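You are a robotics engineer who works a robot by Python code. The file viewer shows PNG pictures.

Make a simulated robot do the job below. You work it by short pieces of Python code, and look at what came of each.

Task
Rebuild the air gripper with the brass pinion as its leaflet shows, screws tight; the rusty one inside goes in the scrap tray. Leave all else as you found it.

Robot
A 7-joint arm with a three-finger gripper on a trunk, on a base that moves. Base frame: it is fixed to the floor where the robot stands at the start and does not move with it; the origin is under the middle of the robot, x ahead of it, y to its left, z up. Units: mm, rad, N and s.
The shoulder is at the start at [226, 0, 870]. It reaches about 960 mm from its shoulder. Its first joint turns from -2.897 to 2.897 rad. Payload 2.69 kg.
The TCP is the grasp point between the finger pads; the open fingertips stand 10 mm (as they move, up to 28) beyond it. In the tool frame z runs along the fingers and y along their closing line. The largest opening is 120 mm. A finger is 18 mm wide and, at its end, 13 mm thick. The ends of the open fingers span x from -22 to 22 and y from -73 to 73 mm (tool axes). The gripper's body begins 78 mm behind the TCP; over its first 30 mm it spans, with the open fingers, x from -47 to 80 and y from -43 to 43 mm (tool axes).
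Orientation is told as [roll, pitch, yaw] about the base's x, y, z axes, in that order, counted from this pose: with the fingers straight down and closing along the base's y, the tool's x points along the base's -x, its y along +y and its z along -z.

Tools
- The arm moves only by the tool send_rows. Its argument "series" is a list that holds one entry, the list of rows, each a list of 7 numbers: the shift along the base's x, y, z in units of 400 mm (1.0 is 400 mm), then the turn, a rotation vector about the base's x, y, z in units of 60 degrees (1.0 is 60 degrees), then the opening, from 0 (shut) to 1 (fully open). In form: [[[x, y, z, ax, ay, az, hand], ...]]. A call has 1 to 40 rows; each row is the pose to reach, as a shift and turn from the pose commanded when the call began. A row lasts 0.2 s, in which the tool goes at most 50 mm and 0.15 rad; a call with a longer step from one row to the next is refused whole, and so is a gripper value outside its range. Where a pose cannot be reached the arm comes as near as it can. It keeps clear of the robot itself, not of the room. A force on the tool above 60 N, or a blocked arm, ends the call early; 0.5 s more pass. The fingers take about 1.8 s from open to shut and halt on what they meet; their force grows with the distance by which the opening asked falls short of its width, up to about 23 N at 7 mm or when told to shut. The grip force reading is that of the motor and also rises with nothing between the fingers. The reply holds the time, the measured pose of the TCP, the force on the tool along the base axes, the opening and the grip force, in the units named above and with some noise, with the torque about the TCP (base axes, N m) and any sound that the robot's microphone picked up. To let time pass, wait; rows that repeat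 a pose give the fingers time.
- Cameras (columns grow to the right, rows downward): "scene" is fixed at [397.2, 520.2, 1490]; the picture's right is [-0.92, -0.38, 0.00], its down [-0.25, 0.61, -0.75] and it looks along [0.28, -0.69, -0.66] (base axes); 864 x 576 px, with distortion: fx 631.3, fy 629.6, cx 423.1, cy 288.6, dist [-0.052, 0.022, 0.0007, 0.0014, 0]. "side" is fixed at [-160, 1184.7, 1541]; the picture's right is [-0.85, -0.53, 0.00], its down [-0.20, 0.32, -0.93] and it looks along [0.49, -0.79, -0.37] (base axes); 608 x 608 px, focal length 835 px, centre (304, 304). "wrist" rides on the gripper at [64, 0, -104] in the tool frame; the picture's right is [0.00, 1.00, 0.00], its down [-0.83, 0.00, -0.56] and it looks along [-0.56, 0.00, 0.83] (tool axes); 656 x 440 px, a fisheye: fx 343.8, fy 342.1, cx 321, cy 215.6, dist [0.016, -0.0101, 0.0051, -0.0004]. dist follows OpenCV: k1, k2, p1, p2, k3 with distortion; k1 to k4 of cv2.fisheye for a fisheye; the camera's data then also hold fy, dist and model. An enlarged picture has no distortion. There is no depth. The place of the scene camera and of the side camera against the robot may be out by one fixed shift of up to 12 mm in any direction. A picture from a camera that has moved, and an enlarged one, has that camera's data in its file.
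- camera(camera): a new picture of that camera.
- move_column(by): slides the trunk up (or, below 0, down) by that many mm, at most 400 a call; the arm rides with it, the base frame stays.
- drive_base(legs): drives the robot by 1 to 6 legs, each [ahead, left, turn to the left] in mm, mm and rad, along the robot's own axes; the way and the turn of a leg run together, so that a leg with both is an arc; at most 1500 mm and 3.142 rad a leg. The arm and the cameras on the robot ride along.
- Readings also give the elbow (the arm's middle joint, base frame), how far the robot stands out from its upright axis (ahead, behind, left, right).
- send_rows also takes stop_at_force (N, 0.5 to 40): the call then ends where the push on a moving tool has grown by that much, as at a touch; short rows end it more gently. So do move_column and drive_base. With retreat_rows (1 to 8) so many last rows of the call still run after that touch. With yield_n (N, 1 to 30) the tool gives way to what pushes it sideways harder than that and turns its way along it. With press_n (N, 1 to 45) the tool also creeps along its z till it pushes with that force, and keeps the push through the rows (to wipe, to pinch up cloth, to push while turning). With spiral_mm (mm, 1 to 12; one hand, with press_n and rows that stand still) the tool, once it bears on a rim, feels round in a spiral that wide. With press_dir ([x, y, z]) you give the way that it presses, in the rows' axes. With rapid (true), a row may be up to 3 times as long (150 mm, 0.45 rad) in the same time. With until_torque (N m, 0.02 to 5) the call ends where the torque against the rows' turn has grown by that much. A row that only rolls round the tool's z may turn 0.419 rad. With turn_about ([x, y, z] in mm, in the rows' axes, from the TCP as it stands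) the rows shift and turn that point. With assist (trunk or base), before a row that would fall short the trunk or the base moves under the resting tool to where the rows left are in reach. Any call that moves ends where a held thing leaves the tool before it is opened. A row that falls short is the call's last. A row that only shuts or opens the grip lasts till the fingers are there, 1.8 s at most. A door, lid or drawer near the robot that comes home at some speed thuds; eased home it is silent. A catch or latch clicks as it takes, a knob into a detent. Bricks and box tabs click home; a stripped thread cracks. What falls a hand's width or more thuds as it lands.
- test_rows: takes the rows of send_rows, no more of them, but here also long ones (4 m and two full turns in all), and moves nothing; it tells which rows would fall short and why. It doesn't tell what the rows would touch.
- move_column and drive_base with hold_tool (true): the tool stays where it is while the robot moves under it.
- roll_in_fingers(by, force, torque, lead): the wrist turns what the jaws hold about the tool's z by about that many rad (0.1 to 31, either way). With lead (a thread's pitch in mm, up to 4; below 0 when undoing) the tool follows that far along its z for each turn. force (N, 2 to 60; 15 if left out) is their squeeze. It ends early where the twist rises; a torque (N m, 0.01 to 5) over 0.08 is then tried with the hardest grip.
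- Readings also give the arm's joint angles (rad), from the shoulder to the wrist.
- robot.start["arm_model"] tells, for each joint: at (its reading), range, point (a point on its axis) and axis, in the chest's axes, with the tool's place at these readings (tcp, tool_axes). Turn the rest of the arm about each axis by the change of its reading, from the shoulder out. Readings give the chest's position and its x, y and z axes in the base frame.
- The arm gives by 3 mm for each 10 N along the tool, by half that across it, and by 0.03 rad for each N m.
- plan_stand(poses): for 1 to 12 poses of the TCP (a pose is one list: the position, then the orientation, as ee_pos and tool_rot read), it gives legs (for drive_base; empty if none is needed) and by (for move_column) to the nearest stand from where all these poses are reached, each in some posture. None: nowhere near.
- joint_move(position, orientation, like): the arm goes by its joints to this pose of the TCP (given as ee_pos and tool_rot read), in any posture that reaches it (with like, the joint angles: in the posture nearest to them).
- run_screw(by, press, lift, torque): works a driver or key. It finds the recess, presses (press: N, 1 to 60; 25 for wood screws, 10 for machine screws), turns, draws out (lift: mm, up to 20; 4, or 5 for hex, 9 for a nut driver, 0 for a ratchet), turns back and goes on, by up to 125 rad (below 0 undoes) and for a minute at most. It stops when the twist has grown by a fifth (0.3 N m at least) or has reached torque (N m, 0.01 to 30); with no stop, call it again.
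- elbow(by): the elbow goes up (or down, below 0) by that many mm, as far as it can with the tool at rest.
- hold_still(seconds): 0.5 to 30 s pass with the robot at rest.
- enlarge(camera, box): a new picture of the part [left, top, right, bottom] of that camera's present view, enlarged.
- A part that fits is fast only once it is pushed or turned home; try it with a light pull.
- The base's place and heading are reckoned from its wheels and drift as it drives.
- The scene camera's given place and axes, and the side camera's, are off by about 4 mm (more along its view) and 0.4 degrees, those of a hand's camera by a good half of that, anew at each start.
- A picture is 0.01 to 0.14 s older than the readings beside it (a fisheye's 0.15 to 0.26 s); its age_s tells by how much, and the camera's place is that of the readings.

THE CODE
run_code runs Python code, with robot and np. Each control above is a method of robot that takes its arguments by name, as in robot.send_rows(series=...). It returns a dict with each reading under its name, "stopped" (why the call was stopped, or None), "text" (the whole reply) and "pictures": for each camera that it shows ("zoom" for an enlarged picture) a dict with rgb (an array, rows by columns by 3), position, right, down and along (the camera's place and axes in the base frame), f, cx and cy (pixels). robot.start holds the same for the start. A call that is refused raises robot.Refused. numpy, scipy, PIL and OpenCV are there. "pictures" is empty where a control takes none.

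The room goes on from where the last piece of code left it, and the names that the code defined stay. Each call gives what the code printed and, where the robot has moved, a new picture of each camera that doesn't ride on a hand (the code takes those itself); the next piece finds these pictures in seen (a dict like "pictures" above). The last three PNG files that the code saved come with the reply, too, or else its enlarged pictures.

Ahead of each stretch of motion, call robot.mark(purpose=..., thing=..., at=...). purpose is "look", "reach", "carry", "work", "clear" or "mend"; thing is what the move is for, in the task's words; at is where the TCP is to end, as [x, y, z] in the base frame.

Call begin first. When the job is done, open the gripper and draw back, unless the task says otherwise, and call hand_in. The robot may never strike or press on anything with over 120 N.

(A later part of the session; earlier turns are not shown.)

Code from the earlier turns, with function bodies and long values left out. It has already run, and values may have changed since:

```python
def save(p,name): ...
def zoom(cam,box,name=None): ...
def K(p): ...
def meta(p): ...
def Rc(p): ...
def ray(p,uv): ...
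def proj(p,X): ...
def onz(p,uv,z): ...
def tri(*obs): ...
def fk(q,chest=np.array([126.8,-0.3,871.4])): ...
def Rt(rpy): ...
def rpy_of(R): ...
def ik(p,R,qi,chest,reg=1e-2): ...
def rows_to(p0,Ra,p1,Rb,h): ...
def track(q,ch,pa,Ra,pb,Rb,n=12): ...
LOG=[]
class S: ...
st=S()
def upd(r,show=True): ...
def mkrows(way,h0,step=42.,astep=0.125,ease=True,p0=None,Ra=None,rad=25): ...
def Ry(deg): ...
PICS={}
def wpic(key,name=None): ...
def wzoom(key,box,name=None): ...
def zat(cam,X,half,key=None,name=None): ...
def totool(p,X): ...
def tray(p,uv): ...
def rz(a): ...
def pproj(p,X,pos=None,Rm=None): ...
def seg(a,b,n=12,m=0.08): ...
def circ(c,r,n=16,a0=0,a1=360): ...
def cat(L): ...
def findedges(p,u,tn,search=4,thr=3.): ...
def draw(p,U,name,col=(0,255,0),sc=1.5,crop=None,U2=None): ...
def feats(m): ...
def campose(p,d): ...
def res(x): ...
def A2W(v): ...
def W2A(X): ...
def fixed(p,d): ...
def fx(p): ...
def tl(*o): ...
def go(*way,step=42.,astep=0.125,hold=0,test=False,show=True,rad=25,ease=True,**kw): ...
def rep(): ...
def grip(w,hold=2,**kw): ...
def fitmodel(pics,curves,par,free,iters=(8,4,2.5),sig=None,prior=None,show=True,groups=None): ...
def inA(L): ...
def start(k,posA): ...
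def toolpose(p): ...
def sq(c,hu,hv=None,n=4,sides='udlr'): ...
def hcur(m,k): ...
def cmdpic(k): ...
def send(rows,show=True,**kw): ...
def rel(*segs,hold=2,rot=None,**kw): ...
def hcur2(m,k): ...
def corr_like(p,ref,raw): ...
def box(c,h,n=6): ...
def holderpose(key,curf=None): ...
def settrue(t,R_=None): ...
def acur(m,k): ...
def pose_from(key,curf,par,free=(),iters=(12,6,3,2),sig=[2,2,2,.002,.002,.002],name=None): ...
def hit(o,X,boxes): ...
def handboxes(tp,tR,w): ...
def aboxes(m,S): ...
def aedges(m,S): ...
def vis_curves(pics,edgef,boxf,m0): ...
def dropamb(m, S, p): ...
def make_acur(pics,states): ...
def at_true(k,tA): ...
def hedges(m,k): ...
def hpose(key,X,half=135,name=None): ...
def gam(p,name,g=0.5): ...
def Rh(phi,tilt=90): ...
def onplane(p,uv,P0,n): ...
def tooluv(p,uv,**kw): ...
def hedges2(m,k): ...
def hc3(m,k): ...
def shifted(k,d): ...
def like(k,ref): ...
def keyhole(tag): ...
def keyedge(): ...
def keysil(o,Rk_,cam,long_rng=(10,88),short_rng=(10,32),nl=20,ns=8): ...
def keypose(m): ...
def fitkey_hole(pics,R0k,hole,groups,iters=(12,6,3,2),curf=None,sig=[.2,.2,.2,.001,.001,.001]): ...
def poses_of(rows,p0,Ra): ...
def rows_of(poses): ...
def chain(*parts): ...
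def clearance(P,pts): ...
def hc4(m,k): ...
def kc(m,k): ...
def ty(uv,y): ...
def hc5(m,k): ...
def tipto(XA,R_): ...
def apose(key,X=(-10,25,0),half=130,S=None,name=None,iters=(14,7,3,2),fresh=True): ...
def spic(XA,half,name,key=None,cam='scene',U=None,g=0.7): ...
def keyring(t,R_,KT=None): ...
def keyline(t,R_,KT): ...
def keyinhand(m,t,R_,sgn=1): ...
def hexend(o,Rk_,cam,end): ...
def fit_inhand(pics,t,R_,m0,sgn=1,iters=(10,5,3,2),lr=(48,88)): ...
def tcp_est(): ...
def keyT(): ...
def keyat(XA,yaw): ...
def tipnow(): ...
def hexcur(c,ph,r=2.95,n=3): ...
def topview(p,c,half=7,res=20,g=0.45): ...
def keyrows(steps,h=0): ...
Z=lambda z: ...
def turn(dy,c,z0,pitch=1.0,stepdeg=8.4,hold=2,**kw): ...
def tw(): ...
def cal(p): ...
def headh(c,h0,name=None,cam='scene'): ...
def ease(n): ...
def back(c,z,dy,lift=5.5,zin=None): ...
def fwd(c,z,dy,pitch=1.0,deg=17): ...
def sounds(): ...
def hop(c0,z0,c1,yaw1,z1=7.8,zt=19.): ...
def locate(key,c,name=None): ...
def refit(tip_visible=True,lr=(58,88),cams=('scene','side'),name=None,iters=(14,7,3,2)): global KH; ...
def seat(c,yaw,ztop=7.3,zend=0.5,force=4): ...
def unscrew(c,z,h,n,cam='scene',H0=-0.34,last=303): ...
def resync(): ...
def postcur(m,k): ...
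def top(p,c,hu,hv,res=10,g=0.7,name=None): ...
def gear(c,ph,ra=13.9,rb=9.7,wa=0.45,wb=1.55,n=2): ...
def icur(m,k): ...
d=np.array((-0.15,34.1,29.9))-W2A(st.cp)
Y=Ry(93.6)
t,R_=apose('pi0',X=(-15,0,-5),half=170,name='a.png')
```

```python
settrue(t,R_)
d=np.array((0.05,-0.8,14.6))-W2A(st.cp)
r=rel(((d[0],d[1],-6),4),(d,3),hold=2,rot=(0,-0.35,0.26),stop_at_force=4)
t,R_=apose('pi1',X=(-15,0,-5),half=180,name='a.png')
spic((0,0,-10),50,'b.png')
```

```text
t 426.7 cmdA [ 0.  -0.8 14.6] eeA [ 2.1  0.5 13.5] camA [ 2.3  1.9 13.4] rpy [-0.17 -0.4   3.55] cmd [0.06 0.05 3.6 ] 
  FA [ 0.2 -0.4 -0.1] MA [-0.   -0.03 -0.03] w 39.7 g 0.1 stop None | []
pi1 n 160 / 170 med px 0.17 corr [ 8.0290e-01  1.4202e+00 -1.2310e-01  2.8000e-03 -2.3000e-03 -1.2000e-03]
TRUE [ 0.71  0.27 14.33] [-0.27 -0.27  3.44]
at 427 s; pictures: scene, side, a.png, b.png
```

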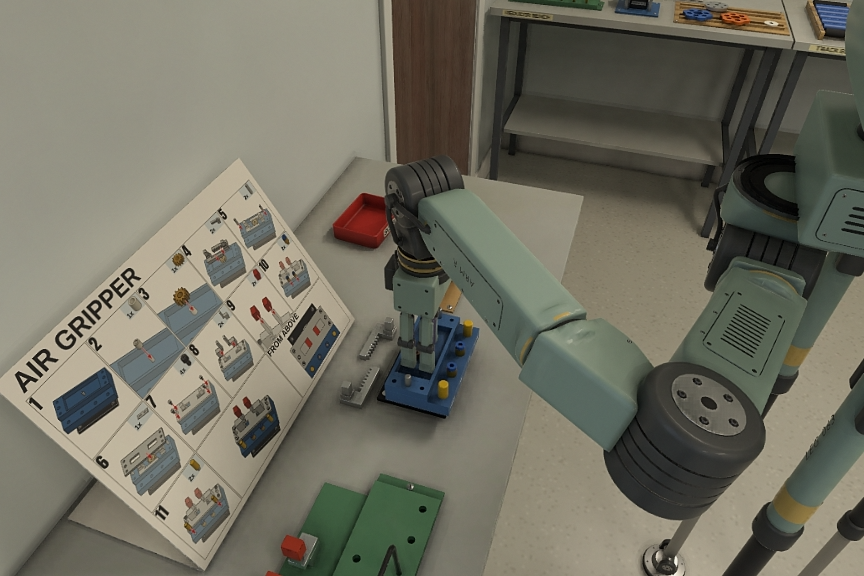

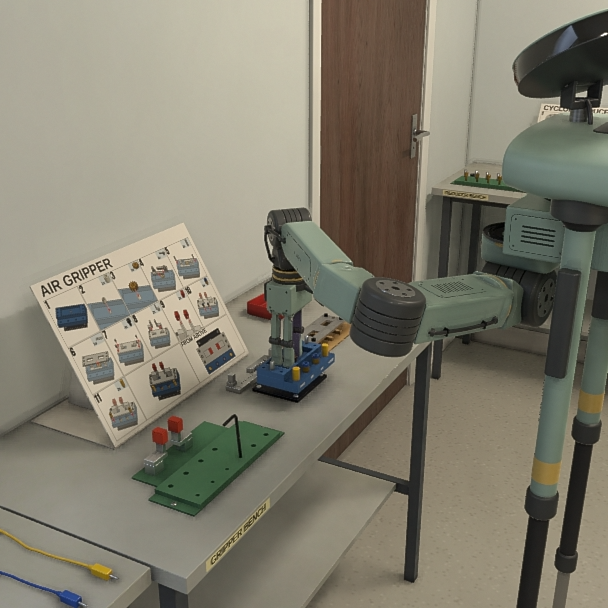

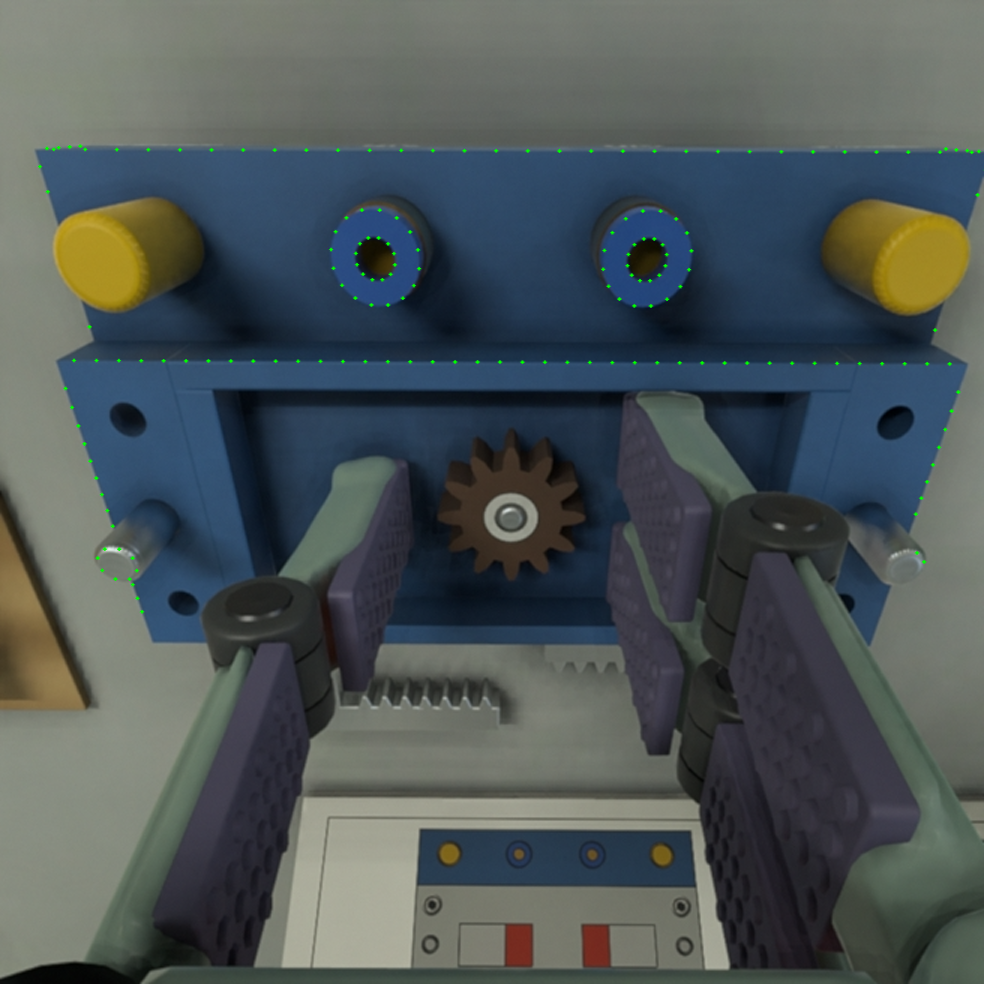

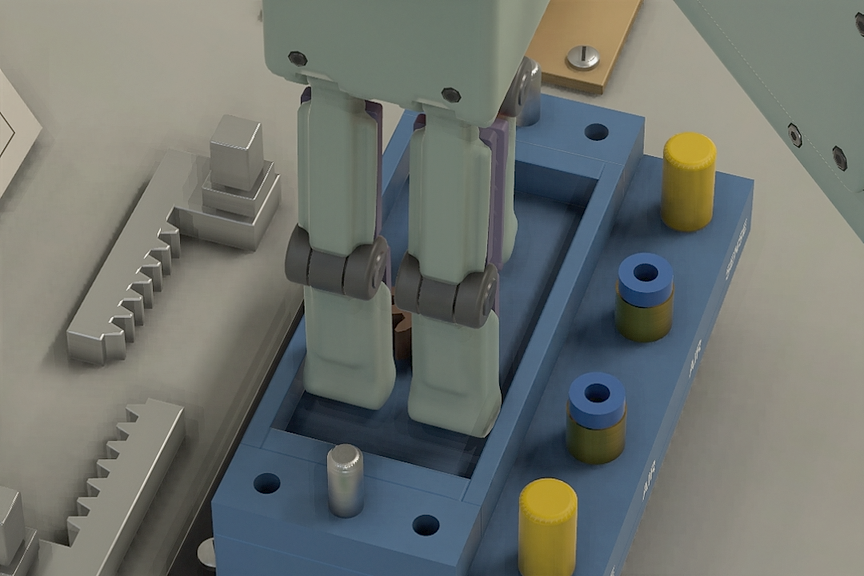

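```python
settrue(t,R_)
r=rel(((-0.5,-0.9,0),1,32),hold=0)
grip(0,hold=3)
t,R_=apose('pi2',X=(-15,0,-5),half=180,name='a.png')
p=zat('wrist',A2W((0,0,-8)),55,'pi2z','b.png')
```

```text
t 427.3 cmdA [ 0.2 -0.6 14.3] eeA [ 0.5  1.2 12.6] camA [ 1.2  0.7 12.8] rpy [-0.17 -0.4   3.55] cmd [-0.27 -0.27  3.44] 
  FA [-0.  -0.1 -0.2] MA [0. 0. 0.] w 31.7 g 0.2 stop None | []
t 428.7 cmdA [ 0.2 -0.6 14.3] eeA [ 0.6  1.1 12.5] camA [ 1.3  0.7 12.7] rpy [-0.17 -0.4   3.55] cmd [-0.27 -0.27  3.44] 
  FA [ 0.1 -0.3 -0. ] MA [-0.   -0.01 -0.04] w 26.1 g 22.8 stop None | []
pi2 n 166 / 177 med px 0.15 corr [-4.069e-01  6.927e-01  2.195e-01  1.600e-03  2.000e-04  1.100e-03]
TRUE [-0.4  -0.23 14.4 ] [-0.27 -0.27  3.42]
at 429 s; pictures: scene, side, a.png, b.png
```

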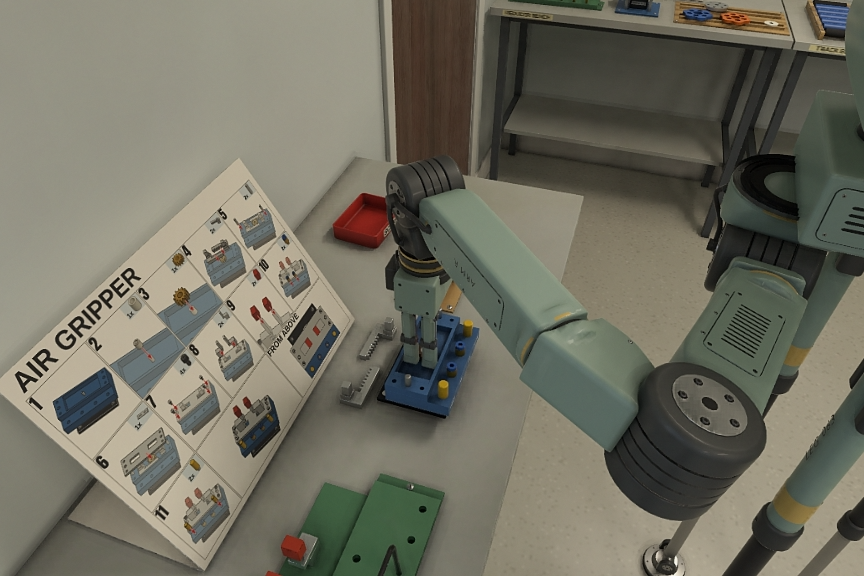

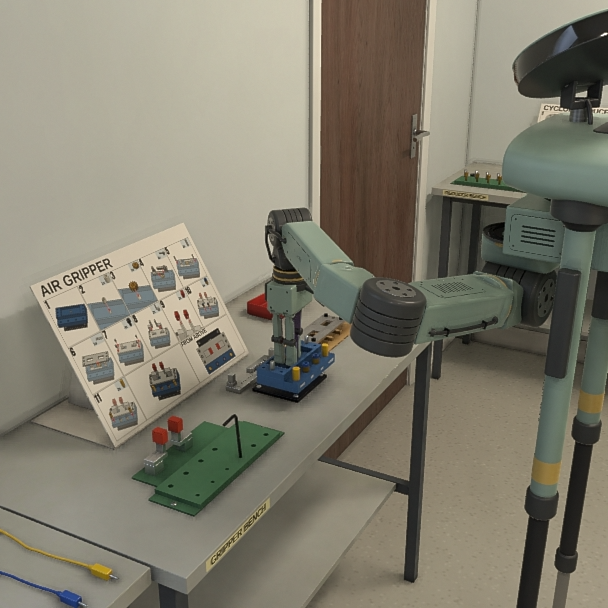

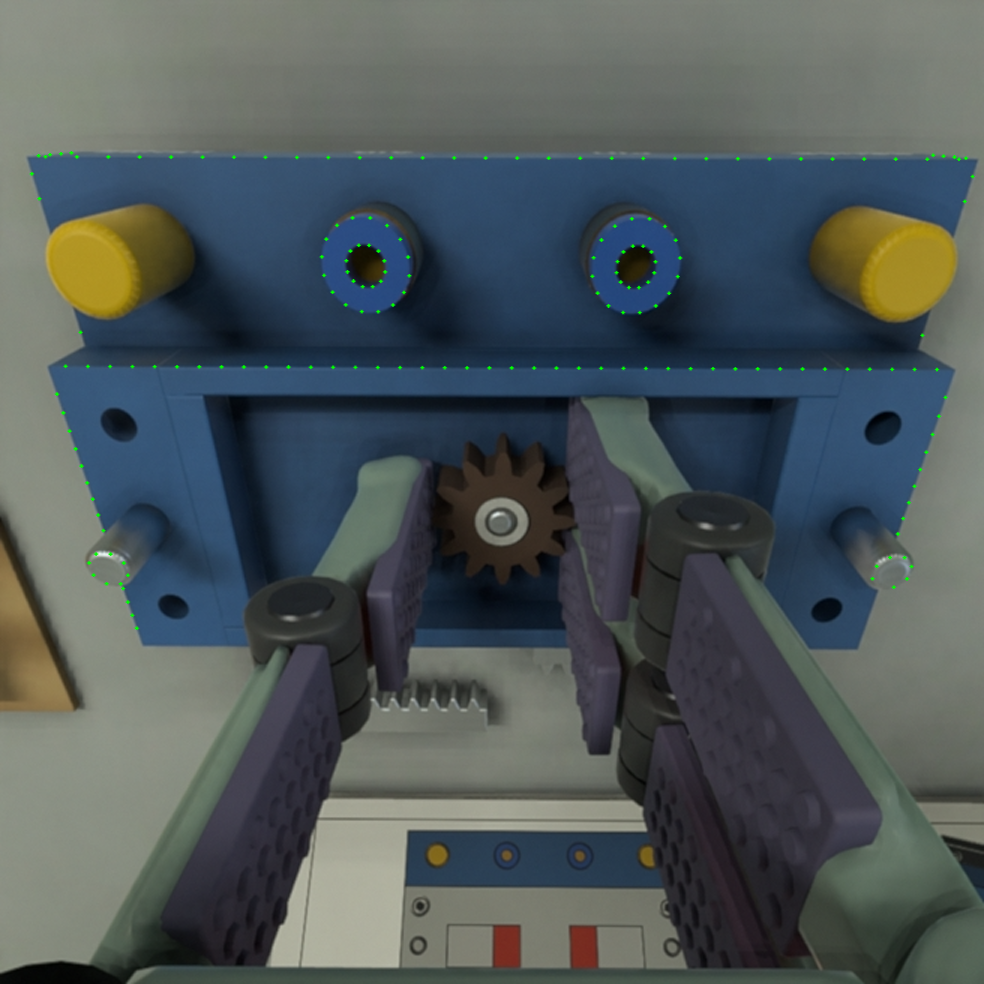

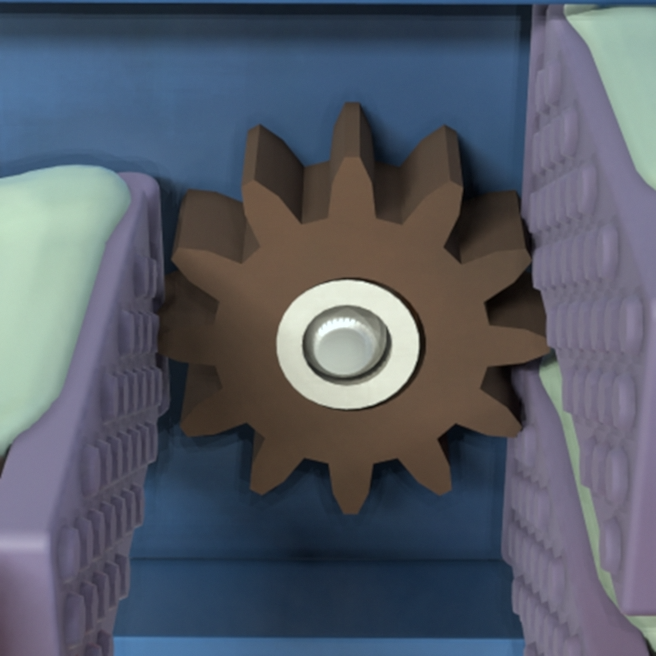

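```python
settrue(t,R_); PIG=(t.copy(),R_.copy())
robot.mark(purpose='carry',thing='rusty pinion',at=[850.,-318.,833.])
r=rel(((0,0,13),2.2),((0,0,26),5),hold=2,stop_at_force=8)
t,R_=apose('pi3',X=(-15,0,-5),half=180,name='a.png')
p=zat('wrist',A2W((0,0,0)),60,'pi3z','b.png')
```

```text
t 431.1 cmdA [-0.4 -0.2 40.4] eeA [ 1.2  1.4 39.6] camA [ 1.7  1.7 40.2] rpy [-0.17 -0.4   3.55] cmd [-0.27 -0.27  3.42] 
  FA [ 0.  -0.  -0.2] MA [-0.01 -0.01  0.  ] w 26.1 g 22.8 stop None | []
pi3 n 184 / 187 med px 0.18 corr [6.097e-01 2.670e-02 3.831e-01 6.000e-04 2.000e-04 1.700e-03]
TRUE [ 1.000e-02 -4.500e-01  4.067e+01] [-0.21 -0.29  3.43]
at 431 s; pictures: scene, side, a.png, b.png
```

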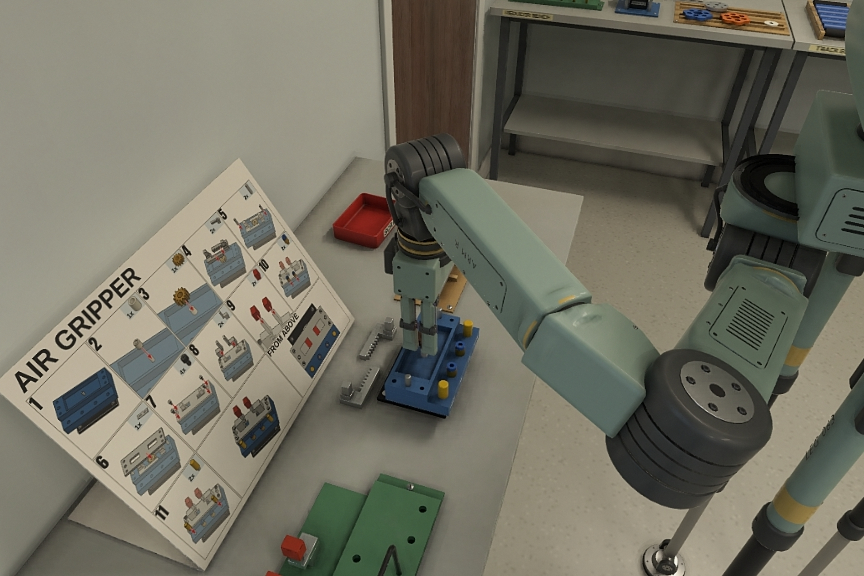

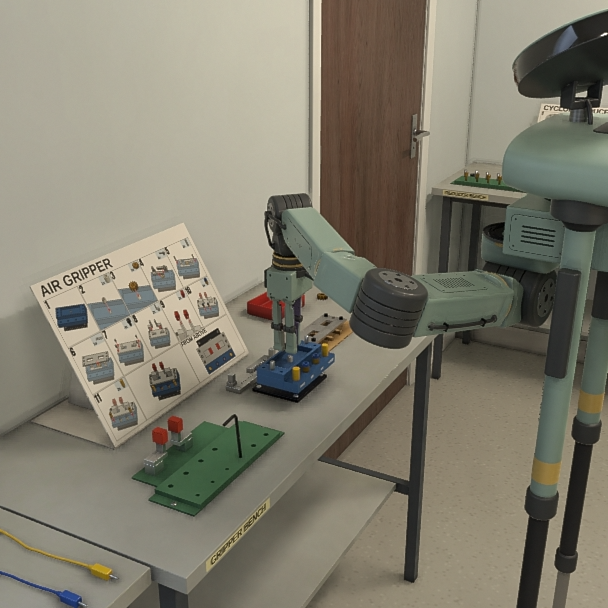

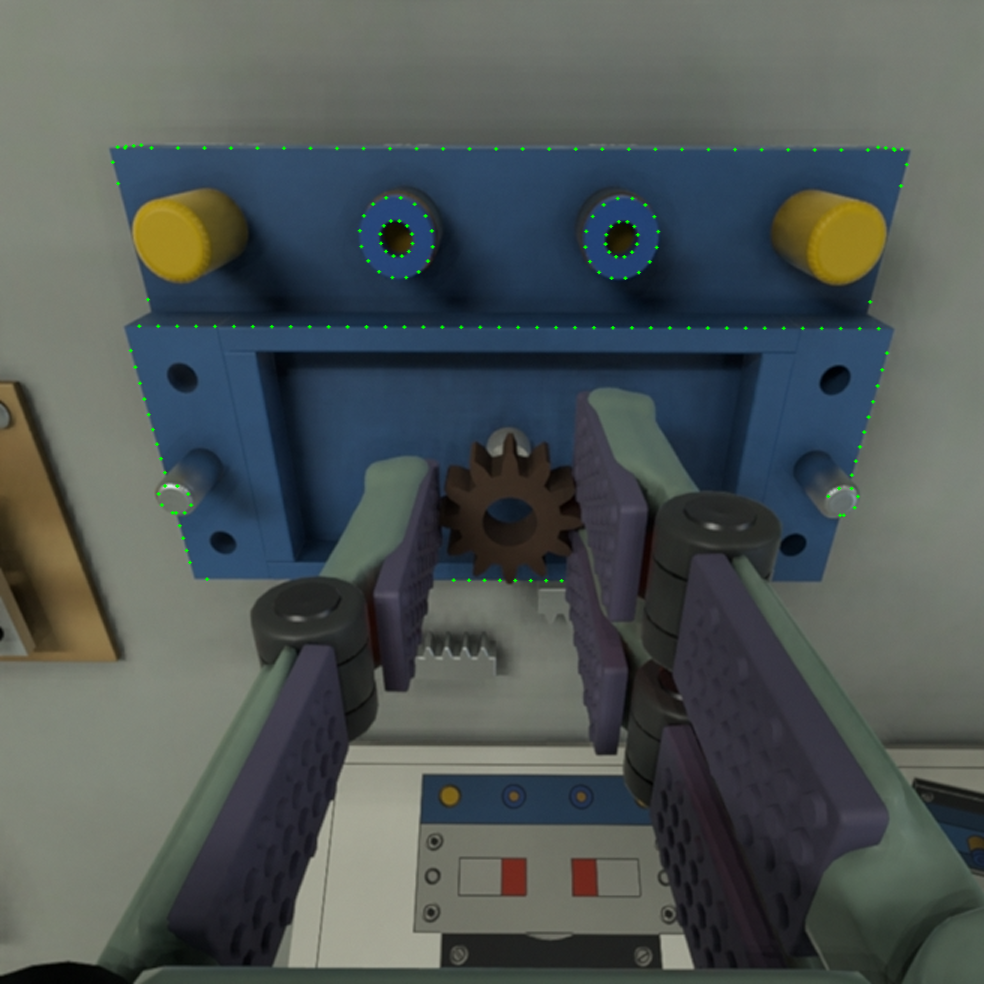

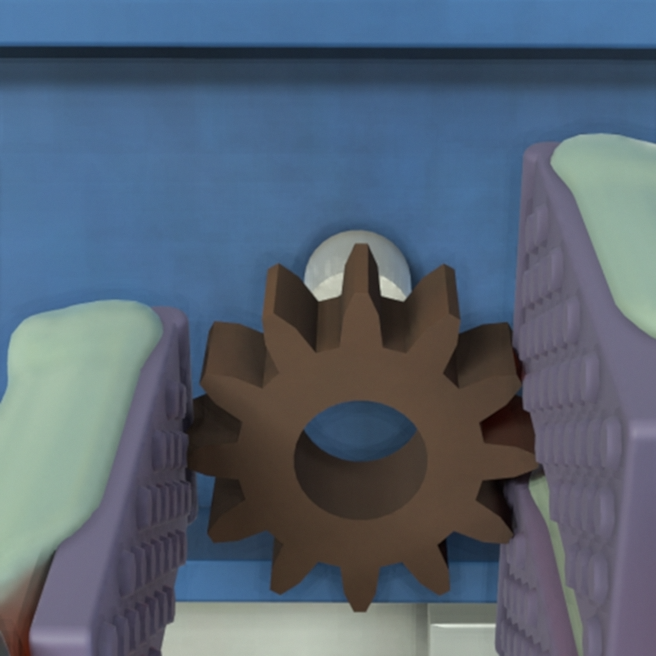

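```python
settrue(t,R_)
p=cal(zat('scene',np.array((830,-360,815.)),50,'tray'))
U=pproj(p,np.array([(850,-318,802.),(850,-318,833.),(801,-445,810.)]))
draw(p,U,'a.png',sc=1.2)
q=cal(zat('side',np.array((830,-360,815.)),50,'tray2'))
U=pproj(q,np.array([(850,-318,802.),(850,-318,833.),(801,-445,810.)]))
draw(q,U,'b.png',sc=1.2)
print(st.q)
```

```text
[-1.447  1.742  1.339  2.096  1.307  1.674  2.393]
at 431 s; pictures: a.png, b.png
```

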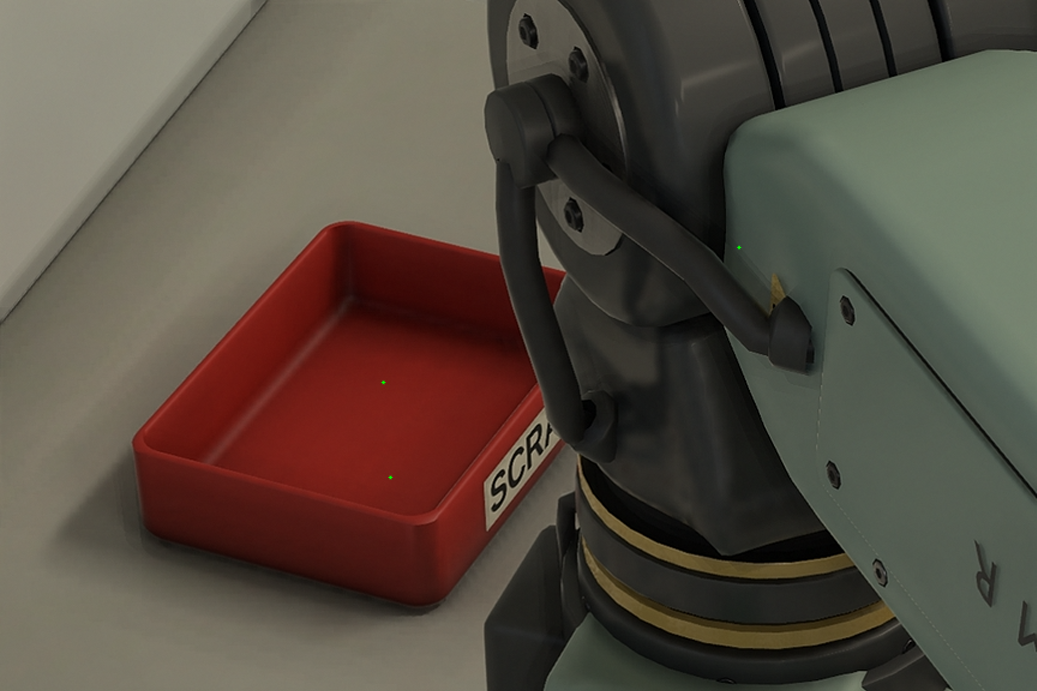

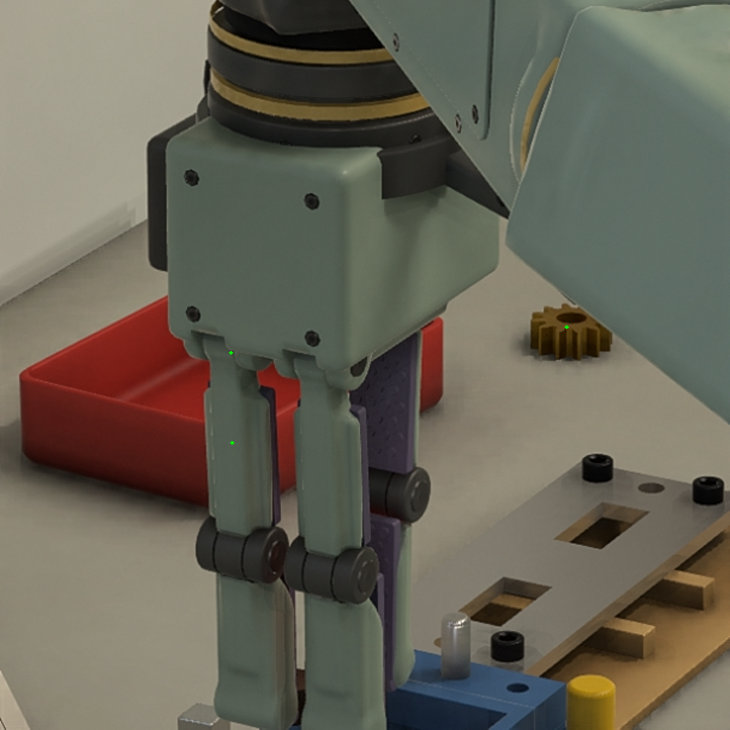

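```python
p=cal(PICS['tray'])
C=[onz(p,np.array(u)/1.2,833) for u in [(133,440),(338,220),(430,526)]]; print(np.round(C,1)); ctr=(C[1]+C[2])/2; print(ctr)
Y=Ry(3.6)
way=((A2W((8,-8,62)),Y,0),(np.array((700,-160,930.)),Y,0),(np.array((ctr[0]-8,ctr[1]+10,900.)),Y,0),(np.array((ctr[0],ctr[1],875.)),Y,0),(np.array((ctr[0],ctr[1],842.)),Y,0))
go(*way,step=40,rad=20,test=True)
```

```text
[[ 898.8 -270.   833. ]
 [ 895.8 -383.4  833. ]
 [ 811.2 -265.5  833. ]]
[ 853.49125202 -324.44665367  833.        ]
14 every row is in reach
at 431 s; pictures: scene, side
```

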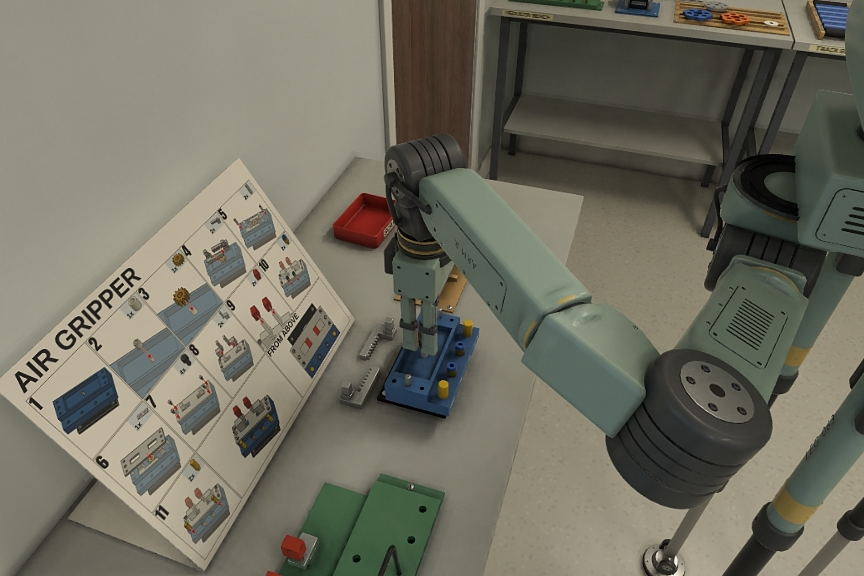

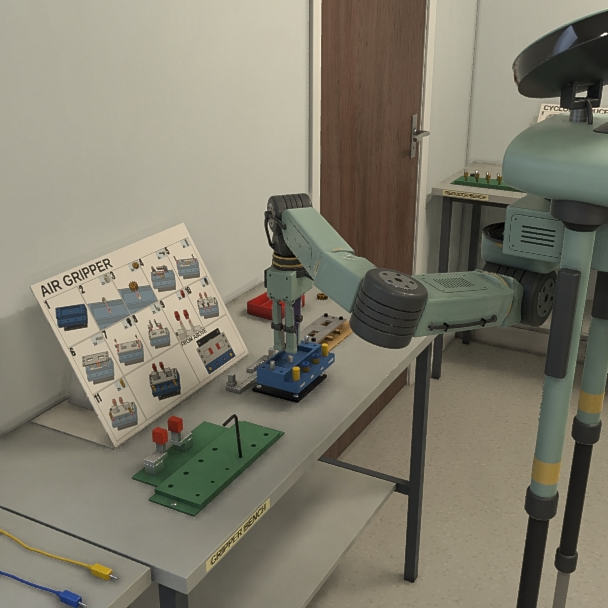

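```python
robot.mark(purpose='carry',thing='rusty pinion',at=[853.,-324.,833.])
go(*way,step=36,rad=20,hold=0)
r=rel(((0,0,-4),2),((0,0,-16),1.5),hold=1,stop_at_force=2.5)
print(st.cp)
wpic('tr1','a.png')
p=zat('wrist',np.array((800,-447,810.)),45,'br0','b.png')
p=zat('scene',np.array((830,-360,815.)),50,'tray','c.png')
```

```text
t 434.6 cmdA [ 211.7 -310.7  -24.2] eeA [ 211.5 -308.3  -24.2] camA [ 213.1 -309.8  -25.2] rpy [ 0.29 -0.23  4.01] cmd [0.  0.  3.6] 
  FA [ 0.3  1.  -0.5] MA [0.02 0.02 0.02] w 26.1 g 23.1 stop None | []
t 436.3 cmdA [ 212.  -309.9  -32.4] eeA [ 211.8 -309.5  -32.3] camA [ 212.2 -310.2  -32.4] rpy [ 0.29 -0.23  4.01] cmd [ 0.29 -0.23  4.01] 
  FA [-0.  -0.1  0.5] MA [0.01 0.02 0.  ] w 26.1 g 23.1 stop stopped in row 6: the force on the tool changed by as much as was asked; the commanded pose now lies on the row's line, as far along as the tool got | ["stopped in row 6: the force on the tool changed by as much as was asked; the commanded pose now lies on the row's line, as far along as the tool got"]
[ 853.81067903 -323.63793672  833.82906565]
at 436 s; pictures: scene, side, a.png, b.png, c.png
```

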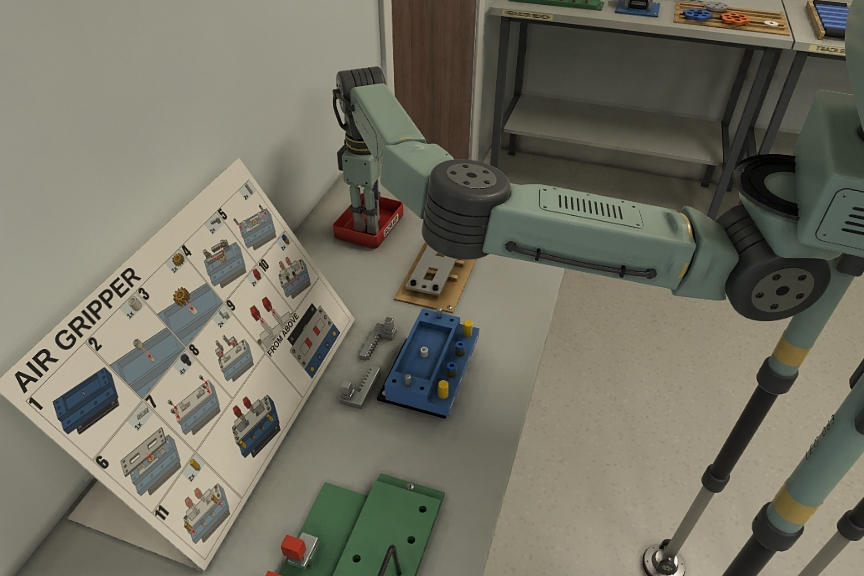

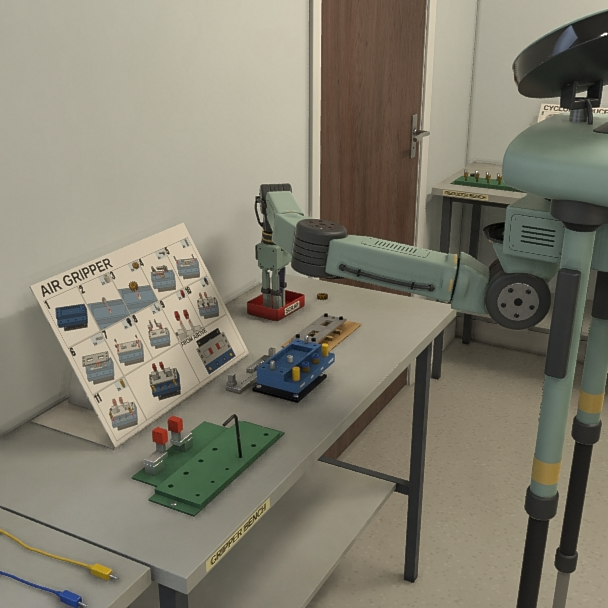

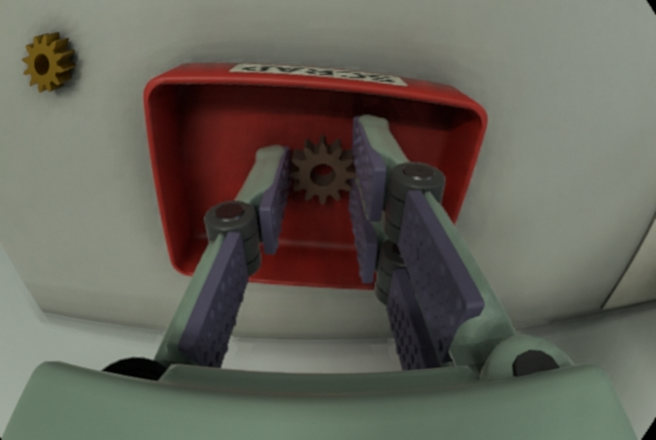

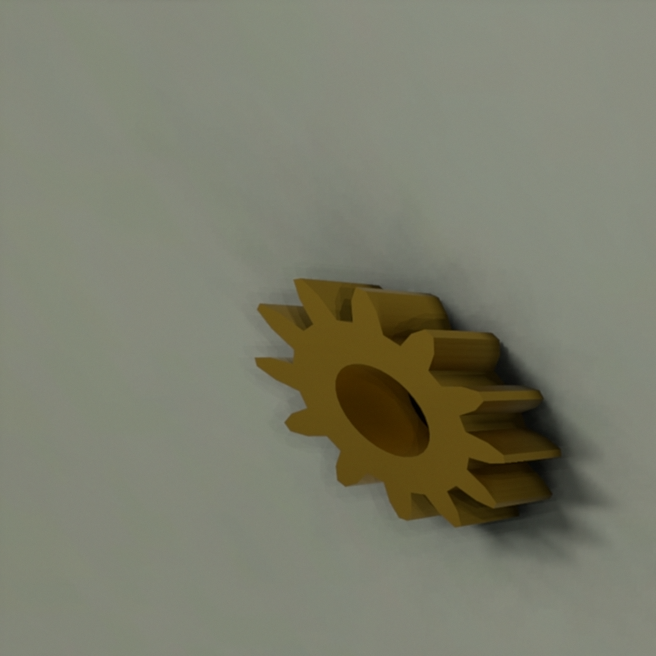

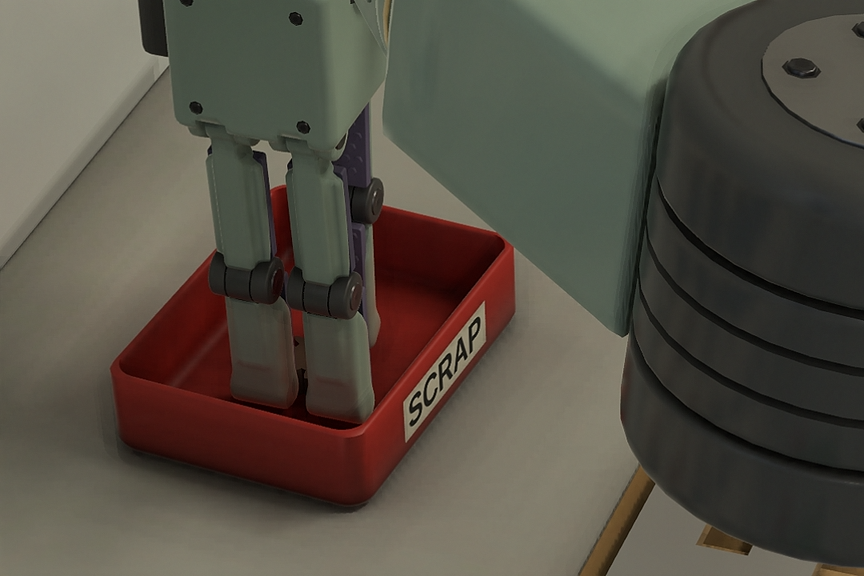

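```python
p=cmdpic('br0')
c=W2A(onz(p,(382,410),810.4)); print(c,A2W(c))
im=top(p,c,18,18,res=20,g=0.6,name='a.png')
def gearfit(p,c0,ph0,name=None,free=('cu','cv','ph'),iters=(14,7,3,2),rb=5.3,a0=0,a1=360):
    def cur(m,k):
        cc=np.array([m['cu'],m['cv'],m['cz']]); return inA(gear(cc,m['ph'],n=3)+[circ(cc,m['rb'],24,a0,a1)])
    m,out=fitmodel({'k':p},cur,dict(cu=c0[0],cv=c0[1],cz=c0[2],ph=ph0,rb=rb),list(free),iters=iters,groups={'k':-1})
    if name: draw(out['k'],out['k']['U'],name)
    return m
tips=np.array([(256,361),(259,306),(298,280),(360,290),(428,332),(482,397),(502,459),(492,505),(455,526),(402,518),(343,484),(288,428)])
T=np.array([W2A(onz(p,u,810.4)) for u in tips]); c=T.mean(0); d=T-c
ang=np.degrees(np.arctan2(d[:,1],d[:,0])); print(c,np.linalg.norm(d,axis=1).round(1),(ang%30).round(1))
ph=np.degrees(np.angle(np.exp(12j*np.radians(ang)).mean()))/12; print(ph)
```

```text
[ 154.43902224 -432.48724838  -55.8       ] [ 804.04037112 -449.61652715  810.4       ]
[ 154.61449193 -432.49147633  -55.8       ] [13.5 13.5 13.5 13.5 13.7 13.7 13.4 13.4 13.5 13.5 13.5 13.6] [7.1 7.  7.3 7.9 8.1 7.2 7.2 6.8 6.4 7.5 8.5 8.3]
7.451635787055892
at 436 s; pictures: a.png
```

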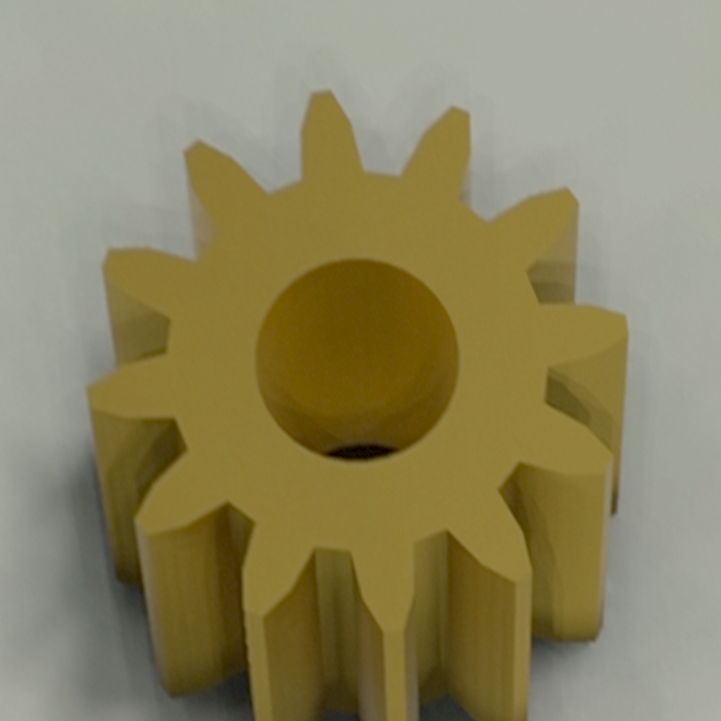

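```python
robot.mark(purpose='clear',thing='rusty pinion',at=[853.,-324.,875.])
grip(40,hold=0)
robot.mark(purpose='reach',thing='brass pinion',at=[804.,-451.,831.])
x0=st.cp.copy()
go((np.array((x0[0],x0[1],878.)),Ry(4),40),(np.array((808,-440,884.)),Ry(10.5),40),(np.array((804,-451,870.)),Ry(11),40),(np.array((804,-451,848.)),Ry(11),40),step=30,rad=12,hold=2)
wpic('br1w','b.png')
p=zat('wrist',np.array((804,-450,810.)),60,'br1','a.png')
p=zat('scene',np.array((830,-390,815.)),50,'tray','c.png')
```

```text
t 437.1 cmdA [ 212.  -309.9  -32.4] eeA [ 211.8 -309.5  -32.3] camA [ 212.2 -310.2  -32.4] rpy [ 0.29 -0.23  4.01] cmd [ 0.29 -0.23  4.01] 
  FA [-0.3 -0.1  0.4] MA [-0.01 -0.01  0.  ] w 39.9 g 0.1 stop None | []
t 439.4 cmdA [ 154.3 -433.9  -18.2] eeA [ 155.8 -432.4  -17.3] camA [ 154.4 -433.1  -18.3] rpy [-0.17  0.   10.6 ] cmd [ 0.  0. 11.] 
  FA [-0.1 -0.6 -0.2] MA [-0.02  0.01  0.01] w 39.9 g 0.0 stop None | []
at 440 s; pictures: scene, side, b.png, a.png, c.png
```

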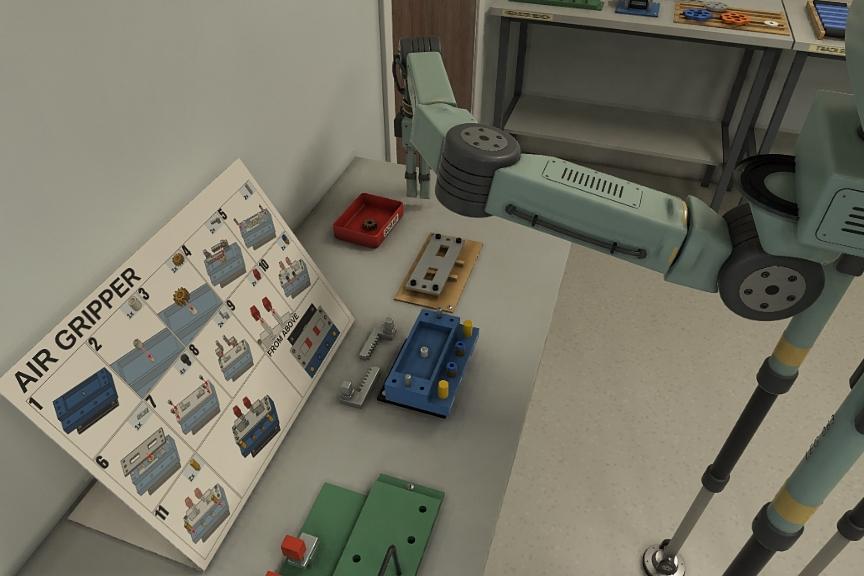

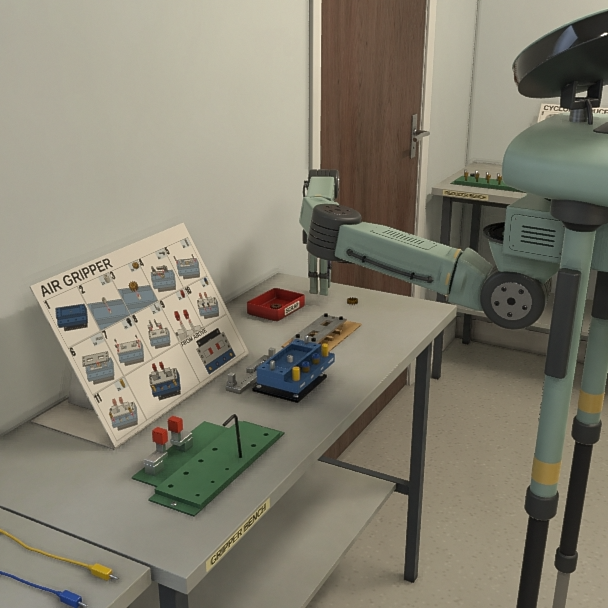

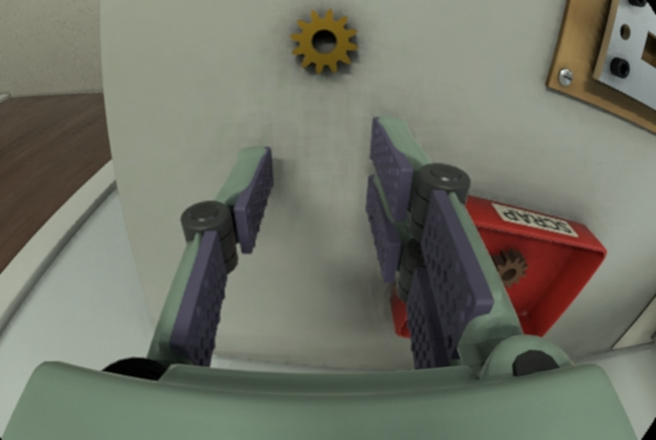

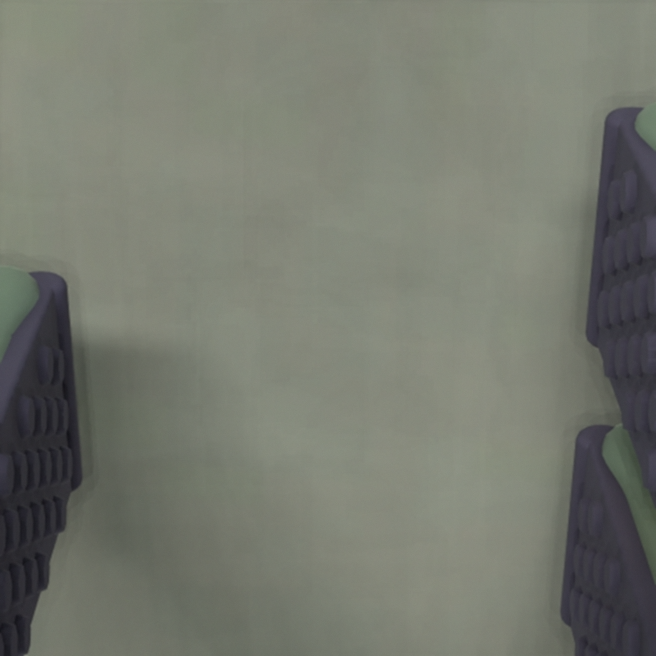

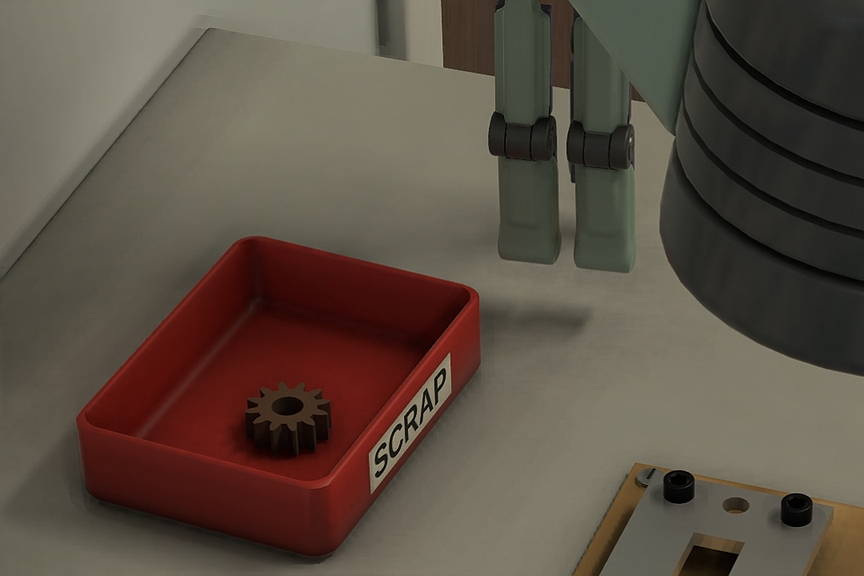

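```python
p=cmdpic('br1w'); X=onz(p,(325,41),810.4); print(X)
zat('wrist',X,45,'br2','a.png')
p=cmdpic('br2')
q=zat('side',X,30,'br2s','b.png')
c=W2A(X); im=top(p,c,18,18,res=20,g=0.6,name='c.png')
print(LOG[-1]['text']); print(LOG[-2]['text'])
```

```text
[ 753.29090782 -459.17578542  810.4       ]
time_s: 439.4
ee_pos: [805.4, -449.4, 848.9]
tool_rot: [-0.003, 0.0, 0.185]
force: [0.0, 0.0, -0.2]
mean force: [-0.07, -0.58, -0.18]
moment: [-0.02, 0.01, 0.01]
gripper_width: 39.9
grip_force: 0.0
joint angles: [-0.166, 1.728, 1.623, 1.244, 1.403, 1.567, 1.88]
elbow: [603.0, -146.7, 1076.9]
joints allow a turn about the tool's z of: [1.047, -5.061]
trunk travel left (down, up): [-601.0, 12.0]
robot x, y, heading: [19.9, -171.8, -0.004]
stands out: [834.0, 306.0, 306.0, 325.0]
chest position: [146.5, -171.4, 1023.9]
chest axes: [[1.0, -0.003, 0.0001], [0.003, 1.0, 0.0], [-0.0001, 0.0, 1.0]]
time_s: 437.1
ee_pos: [853.6, -323.3, 833.9]
tool_rot: [0.005, -0.004, 0.07]
force: [-0.1, -0.6, -0.4]
mean force: [-0.28, -0.1, 0.37]
moment: [-0.01, -0.01, 0.0]
gripper_width: 39.9
grip_force: 0.1
joint angles: [-0.375, 1.702, 1.63, 1.234, 1.433, 1.562, 2.213]
elbow: [590.3, -74.4, 1070.7]
joints allow a turn about the tool's z of: [0.698, -5.411]
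trunk travel left (down, up): [-601.0, 12.0]
robot x, y, heading: [19.9, -171.8, -0.004]
stands out: [885.0, 306.0, 306.0, 306.0]
chest position: [146.6, -171.4, 1023.9]
chest axes: [[1.0, -0.003, 0.0], [0.003, 1.0, 0.0], [0.0, 0.0, 1.0]]
at 440 s; pictures: a.png, b.png, c.png
```

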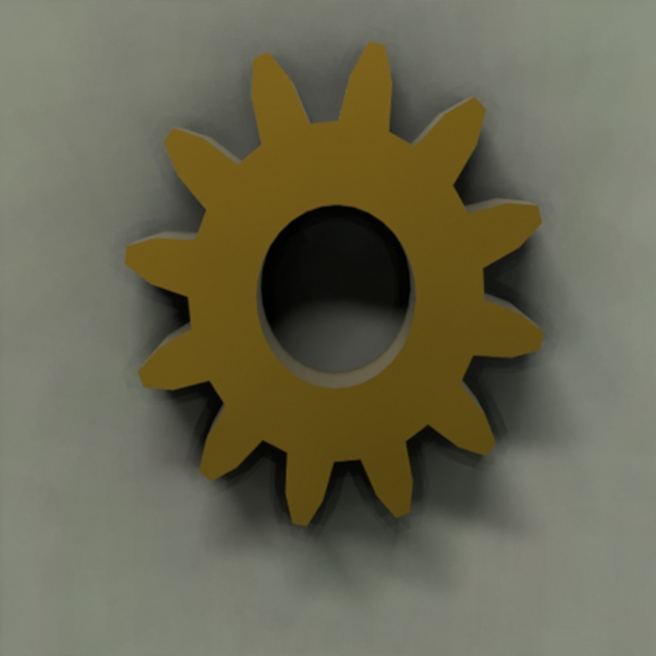

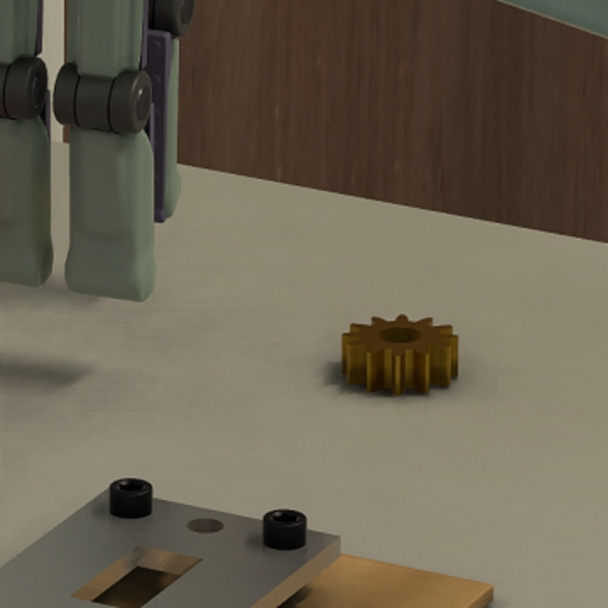

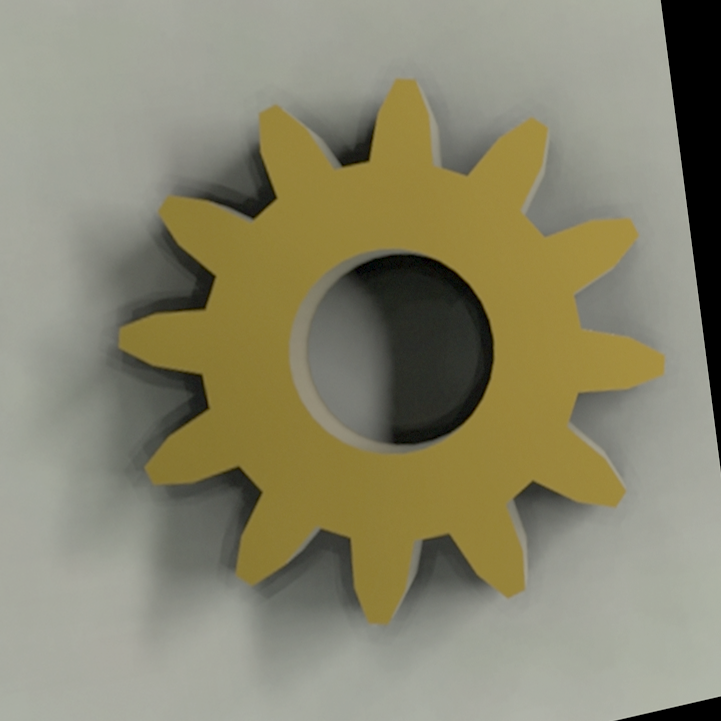

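```python
c0=c+np.array((-1.6,-0.45,0))
m=gearfit(cmdpic('br2'),c0,-2.7,free=('cu','cv','ph','rb'),rb=5.1)
zat('wrist',A2W(c0),45,'br3')
m=gearfit(cmdpic('br3'),c0,-2.7,'a.png',free=('cu','cv','ph','rb'),rb=5.1)
m2=gearfit(cmdpic('br3'),c0,-2.7,free=('cu','cv','cz','ph','rb'),rb=5.1)
# the rusty one for scale
_,o=fitmodel({'pi3':PICS['pi3']},lambda m,k:inA([circ((0,0,0),1)]),{},[],iters=(),groups={'pi3':-1}) if False else (0,0)
```

```text
k n 95 / 96 med px 0.36 corr 
{'cu': 101.63, 'cv': -439.288, 'ph': -2.862, 'rb': 5.116}
k n 94 / 96 med px 0.32 corr 
{'cu': 101.646, 'cv': -439.273, 'ph': -2.856, 'rb': 5.122}
k n 94 / 96 med px 0.33 corr 
{'cu': 101.628, 'cv': -439.277, 'cz': -55.529, 'ph': -2.862, 'rb': 5.112}
at 440 s; pictures: a.png
```

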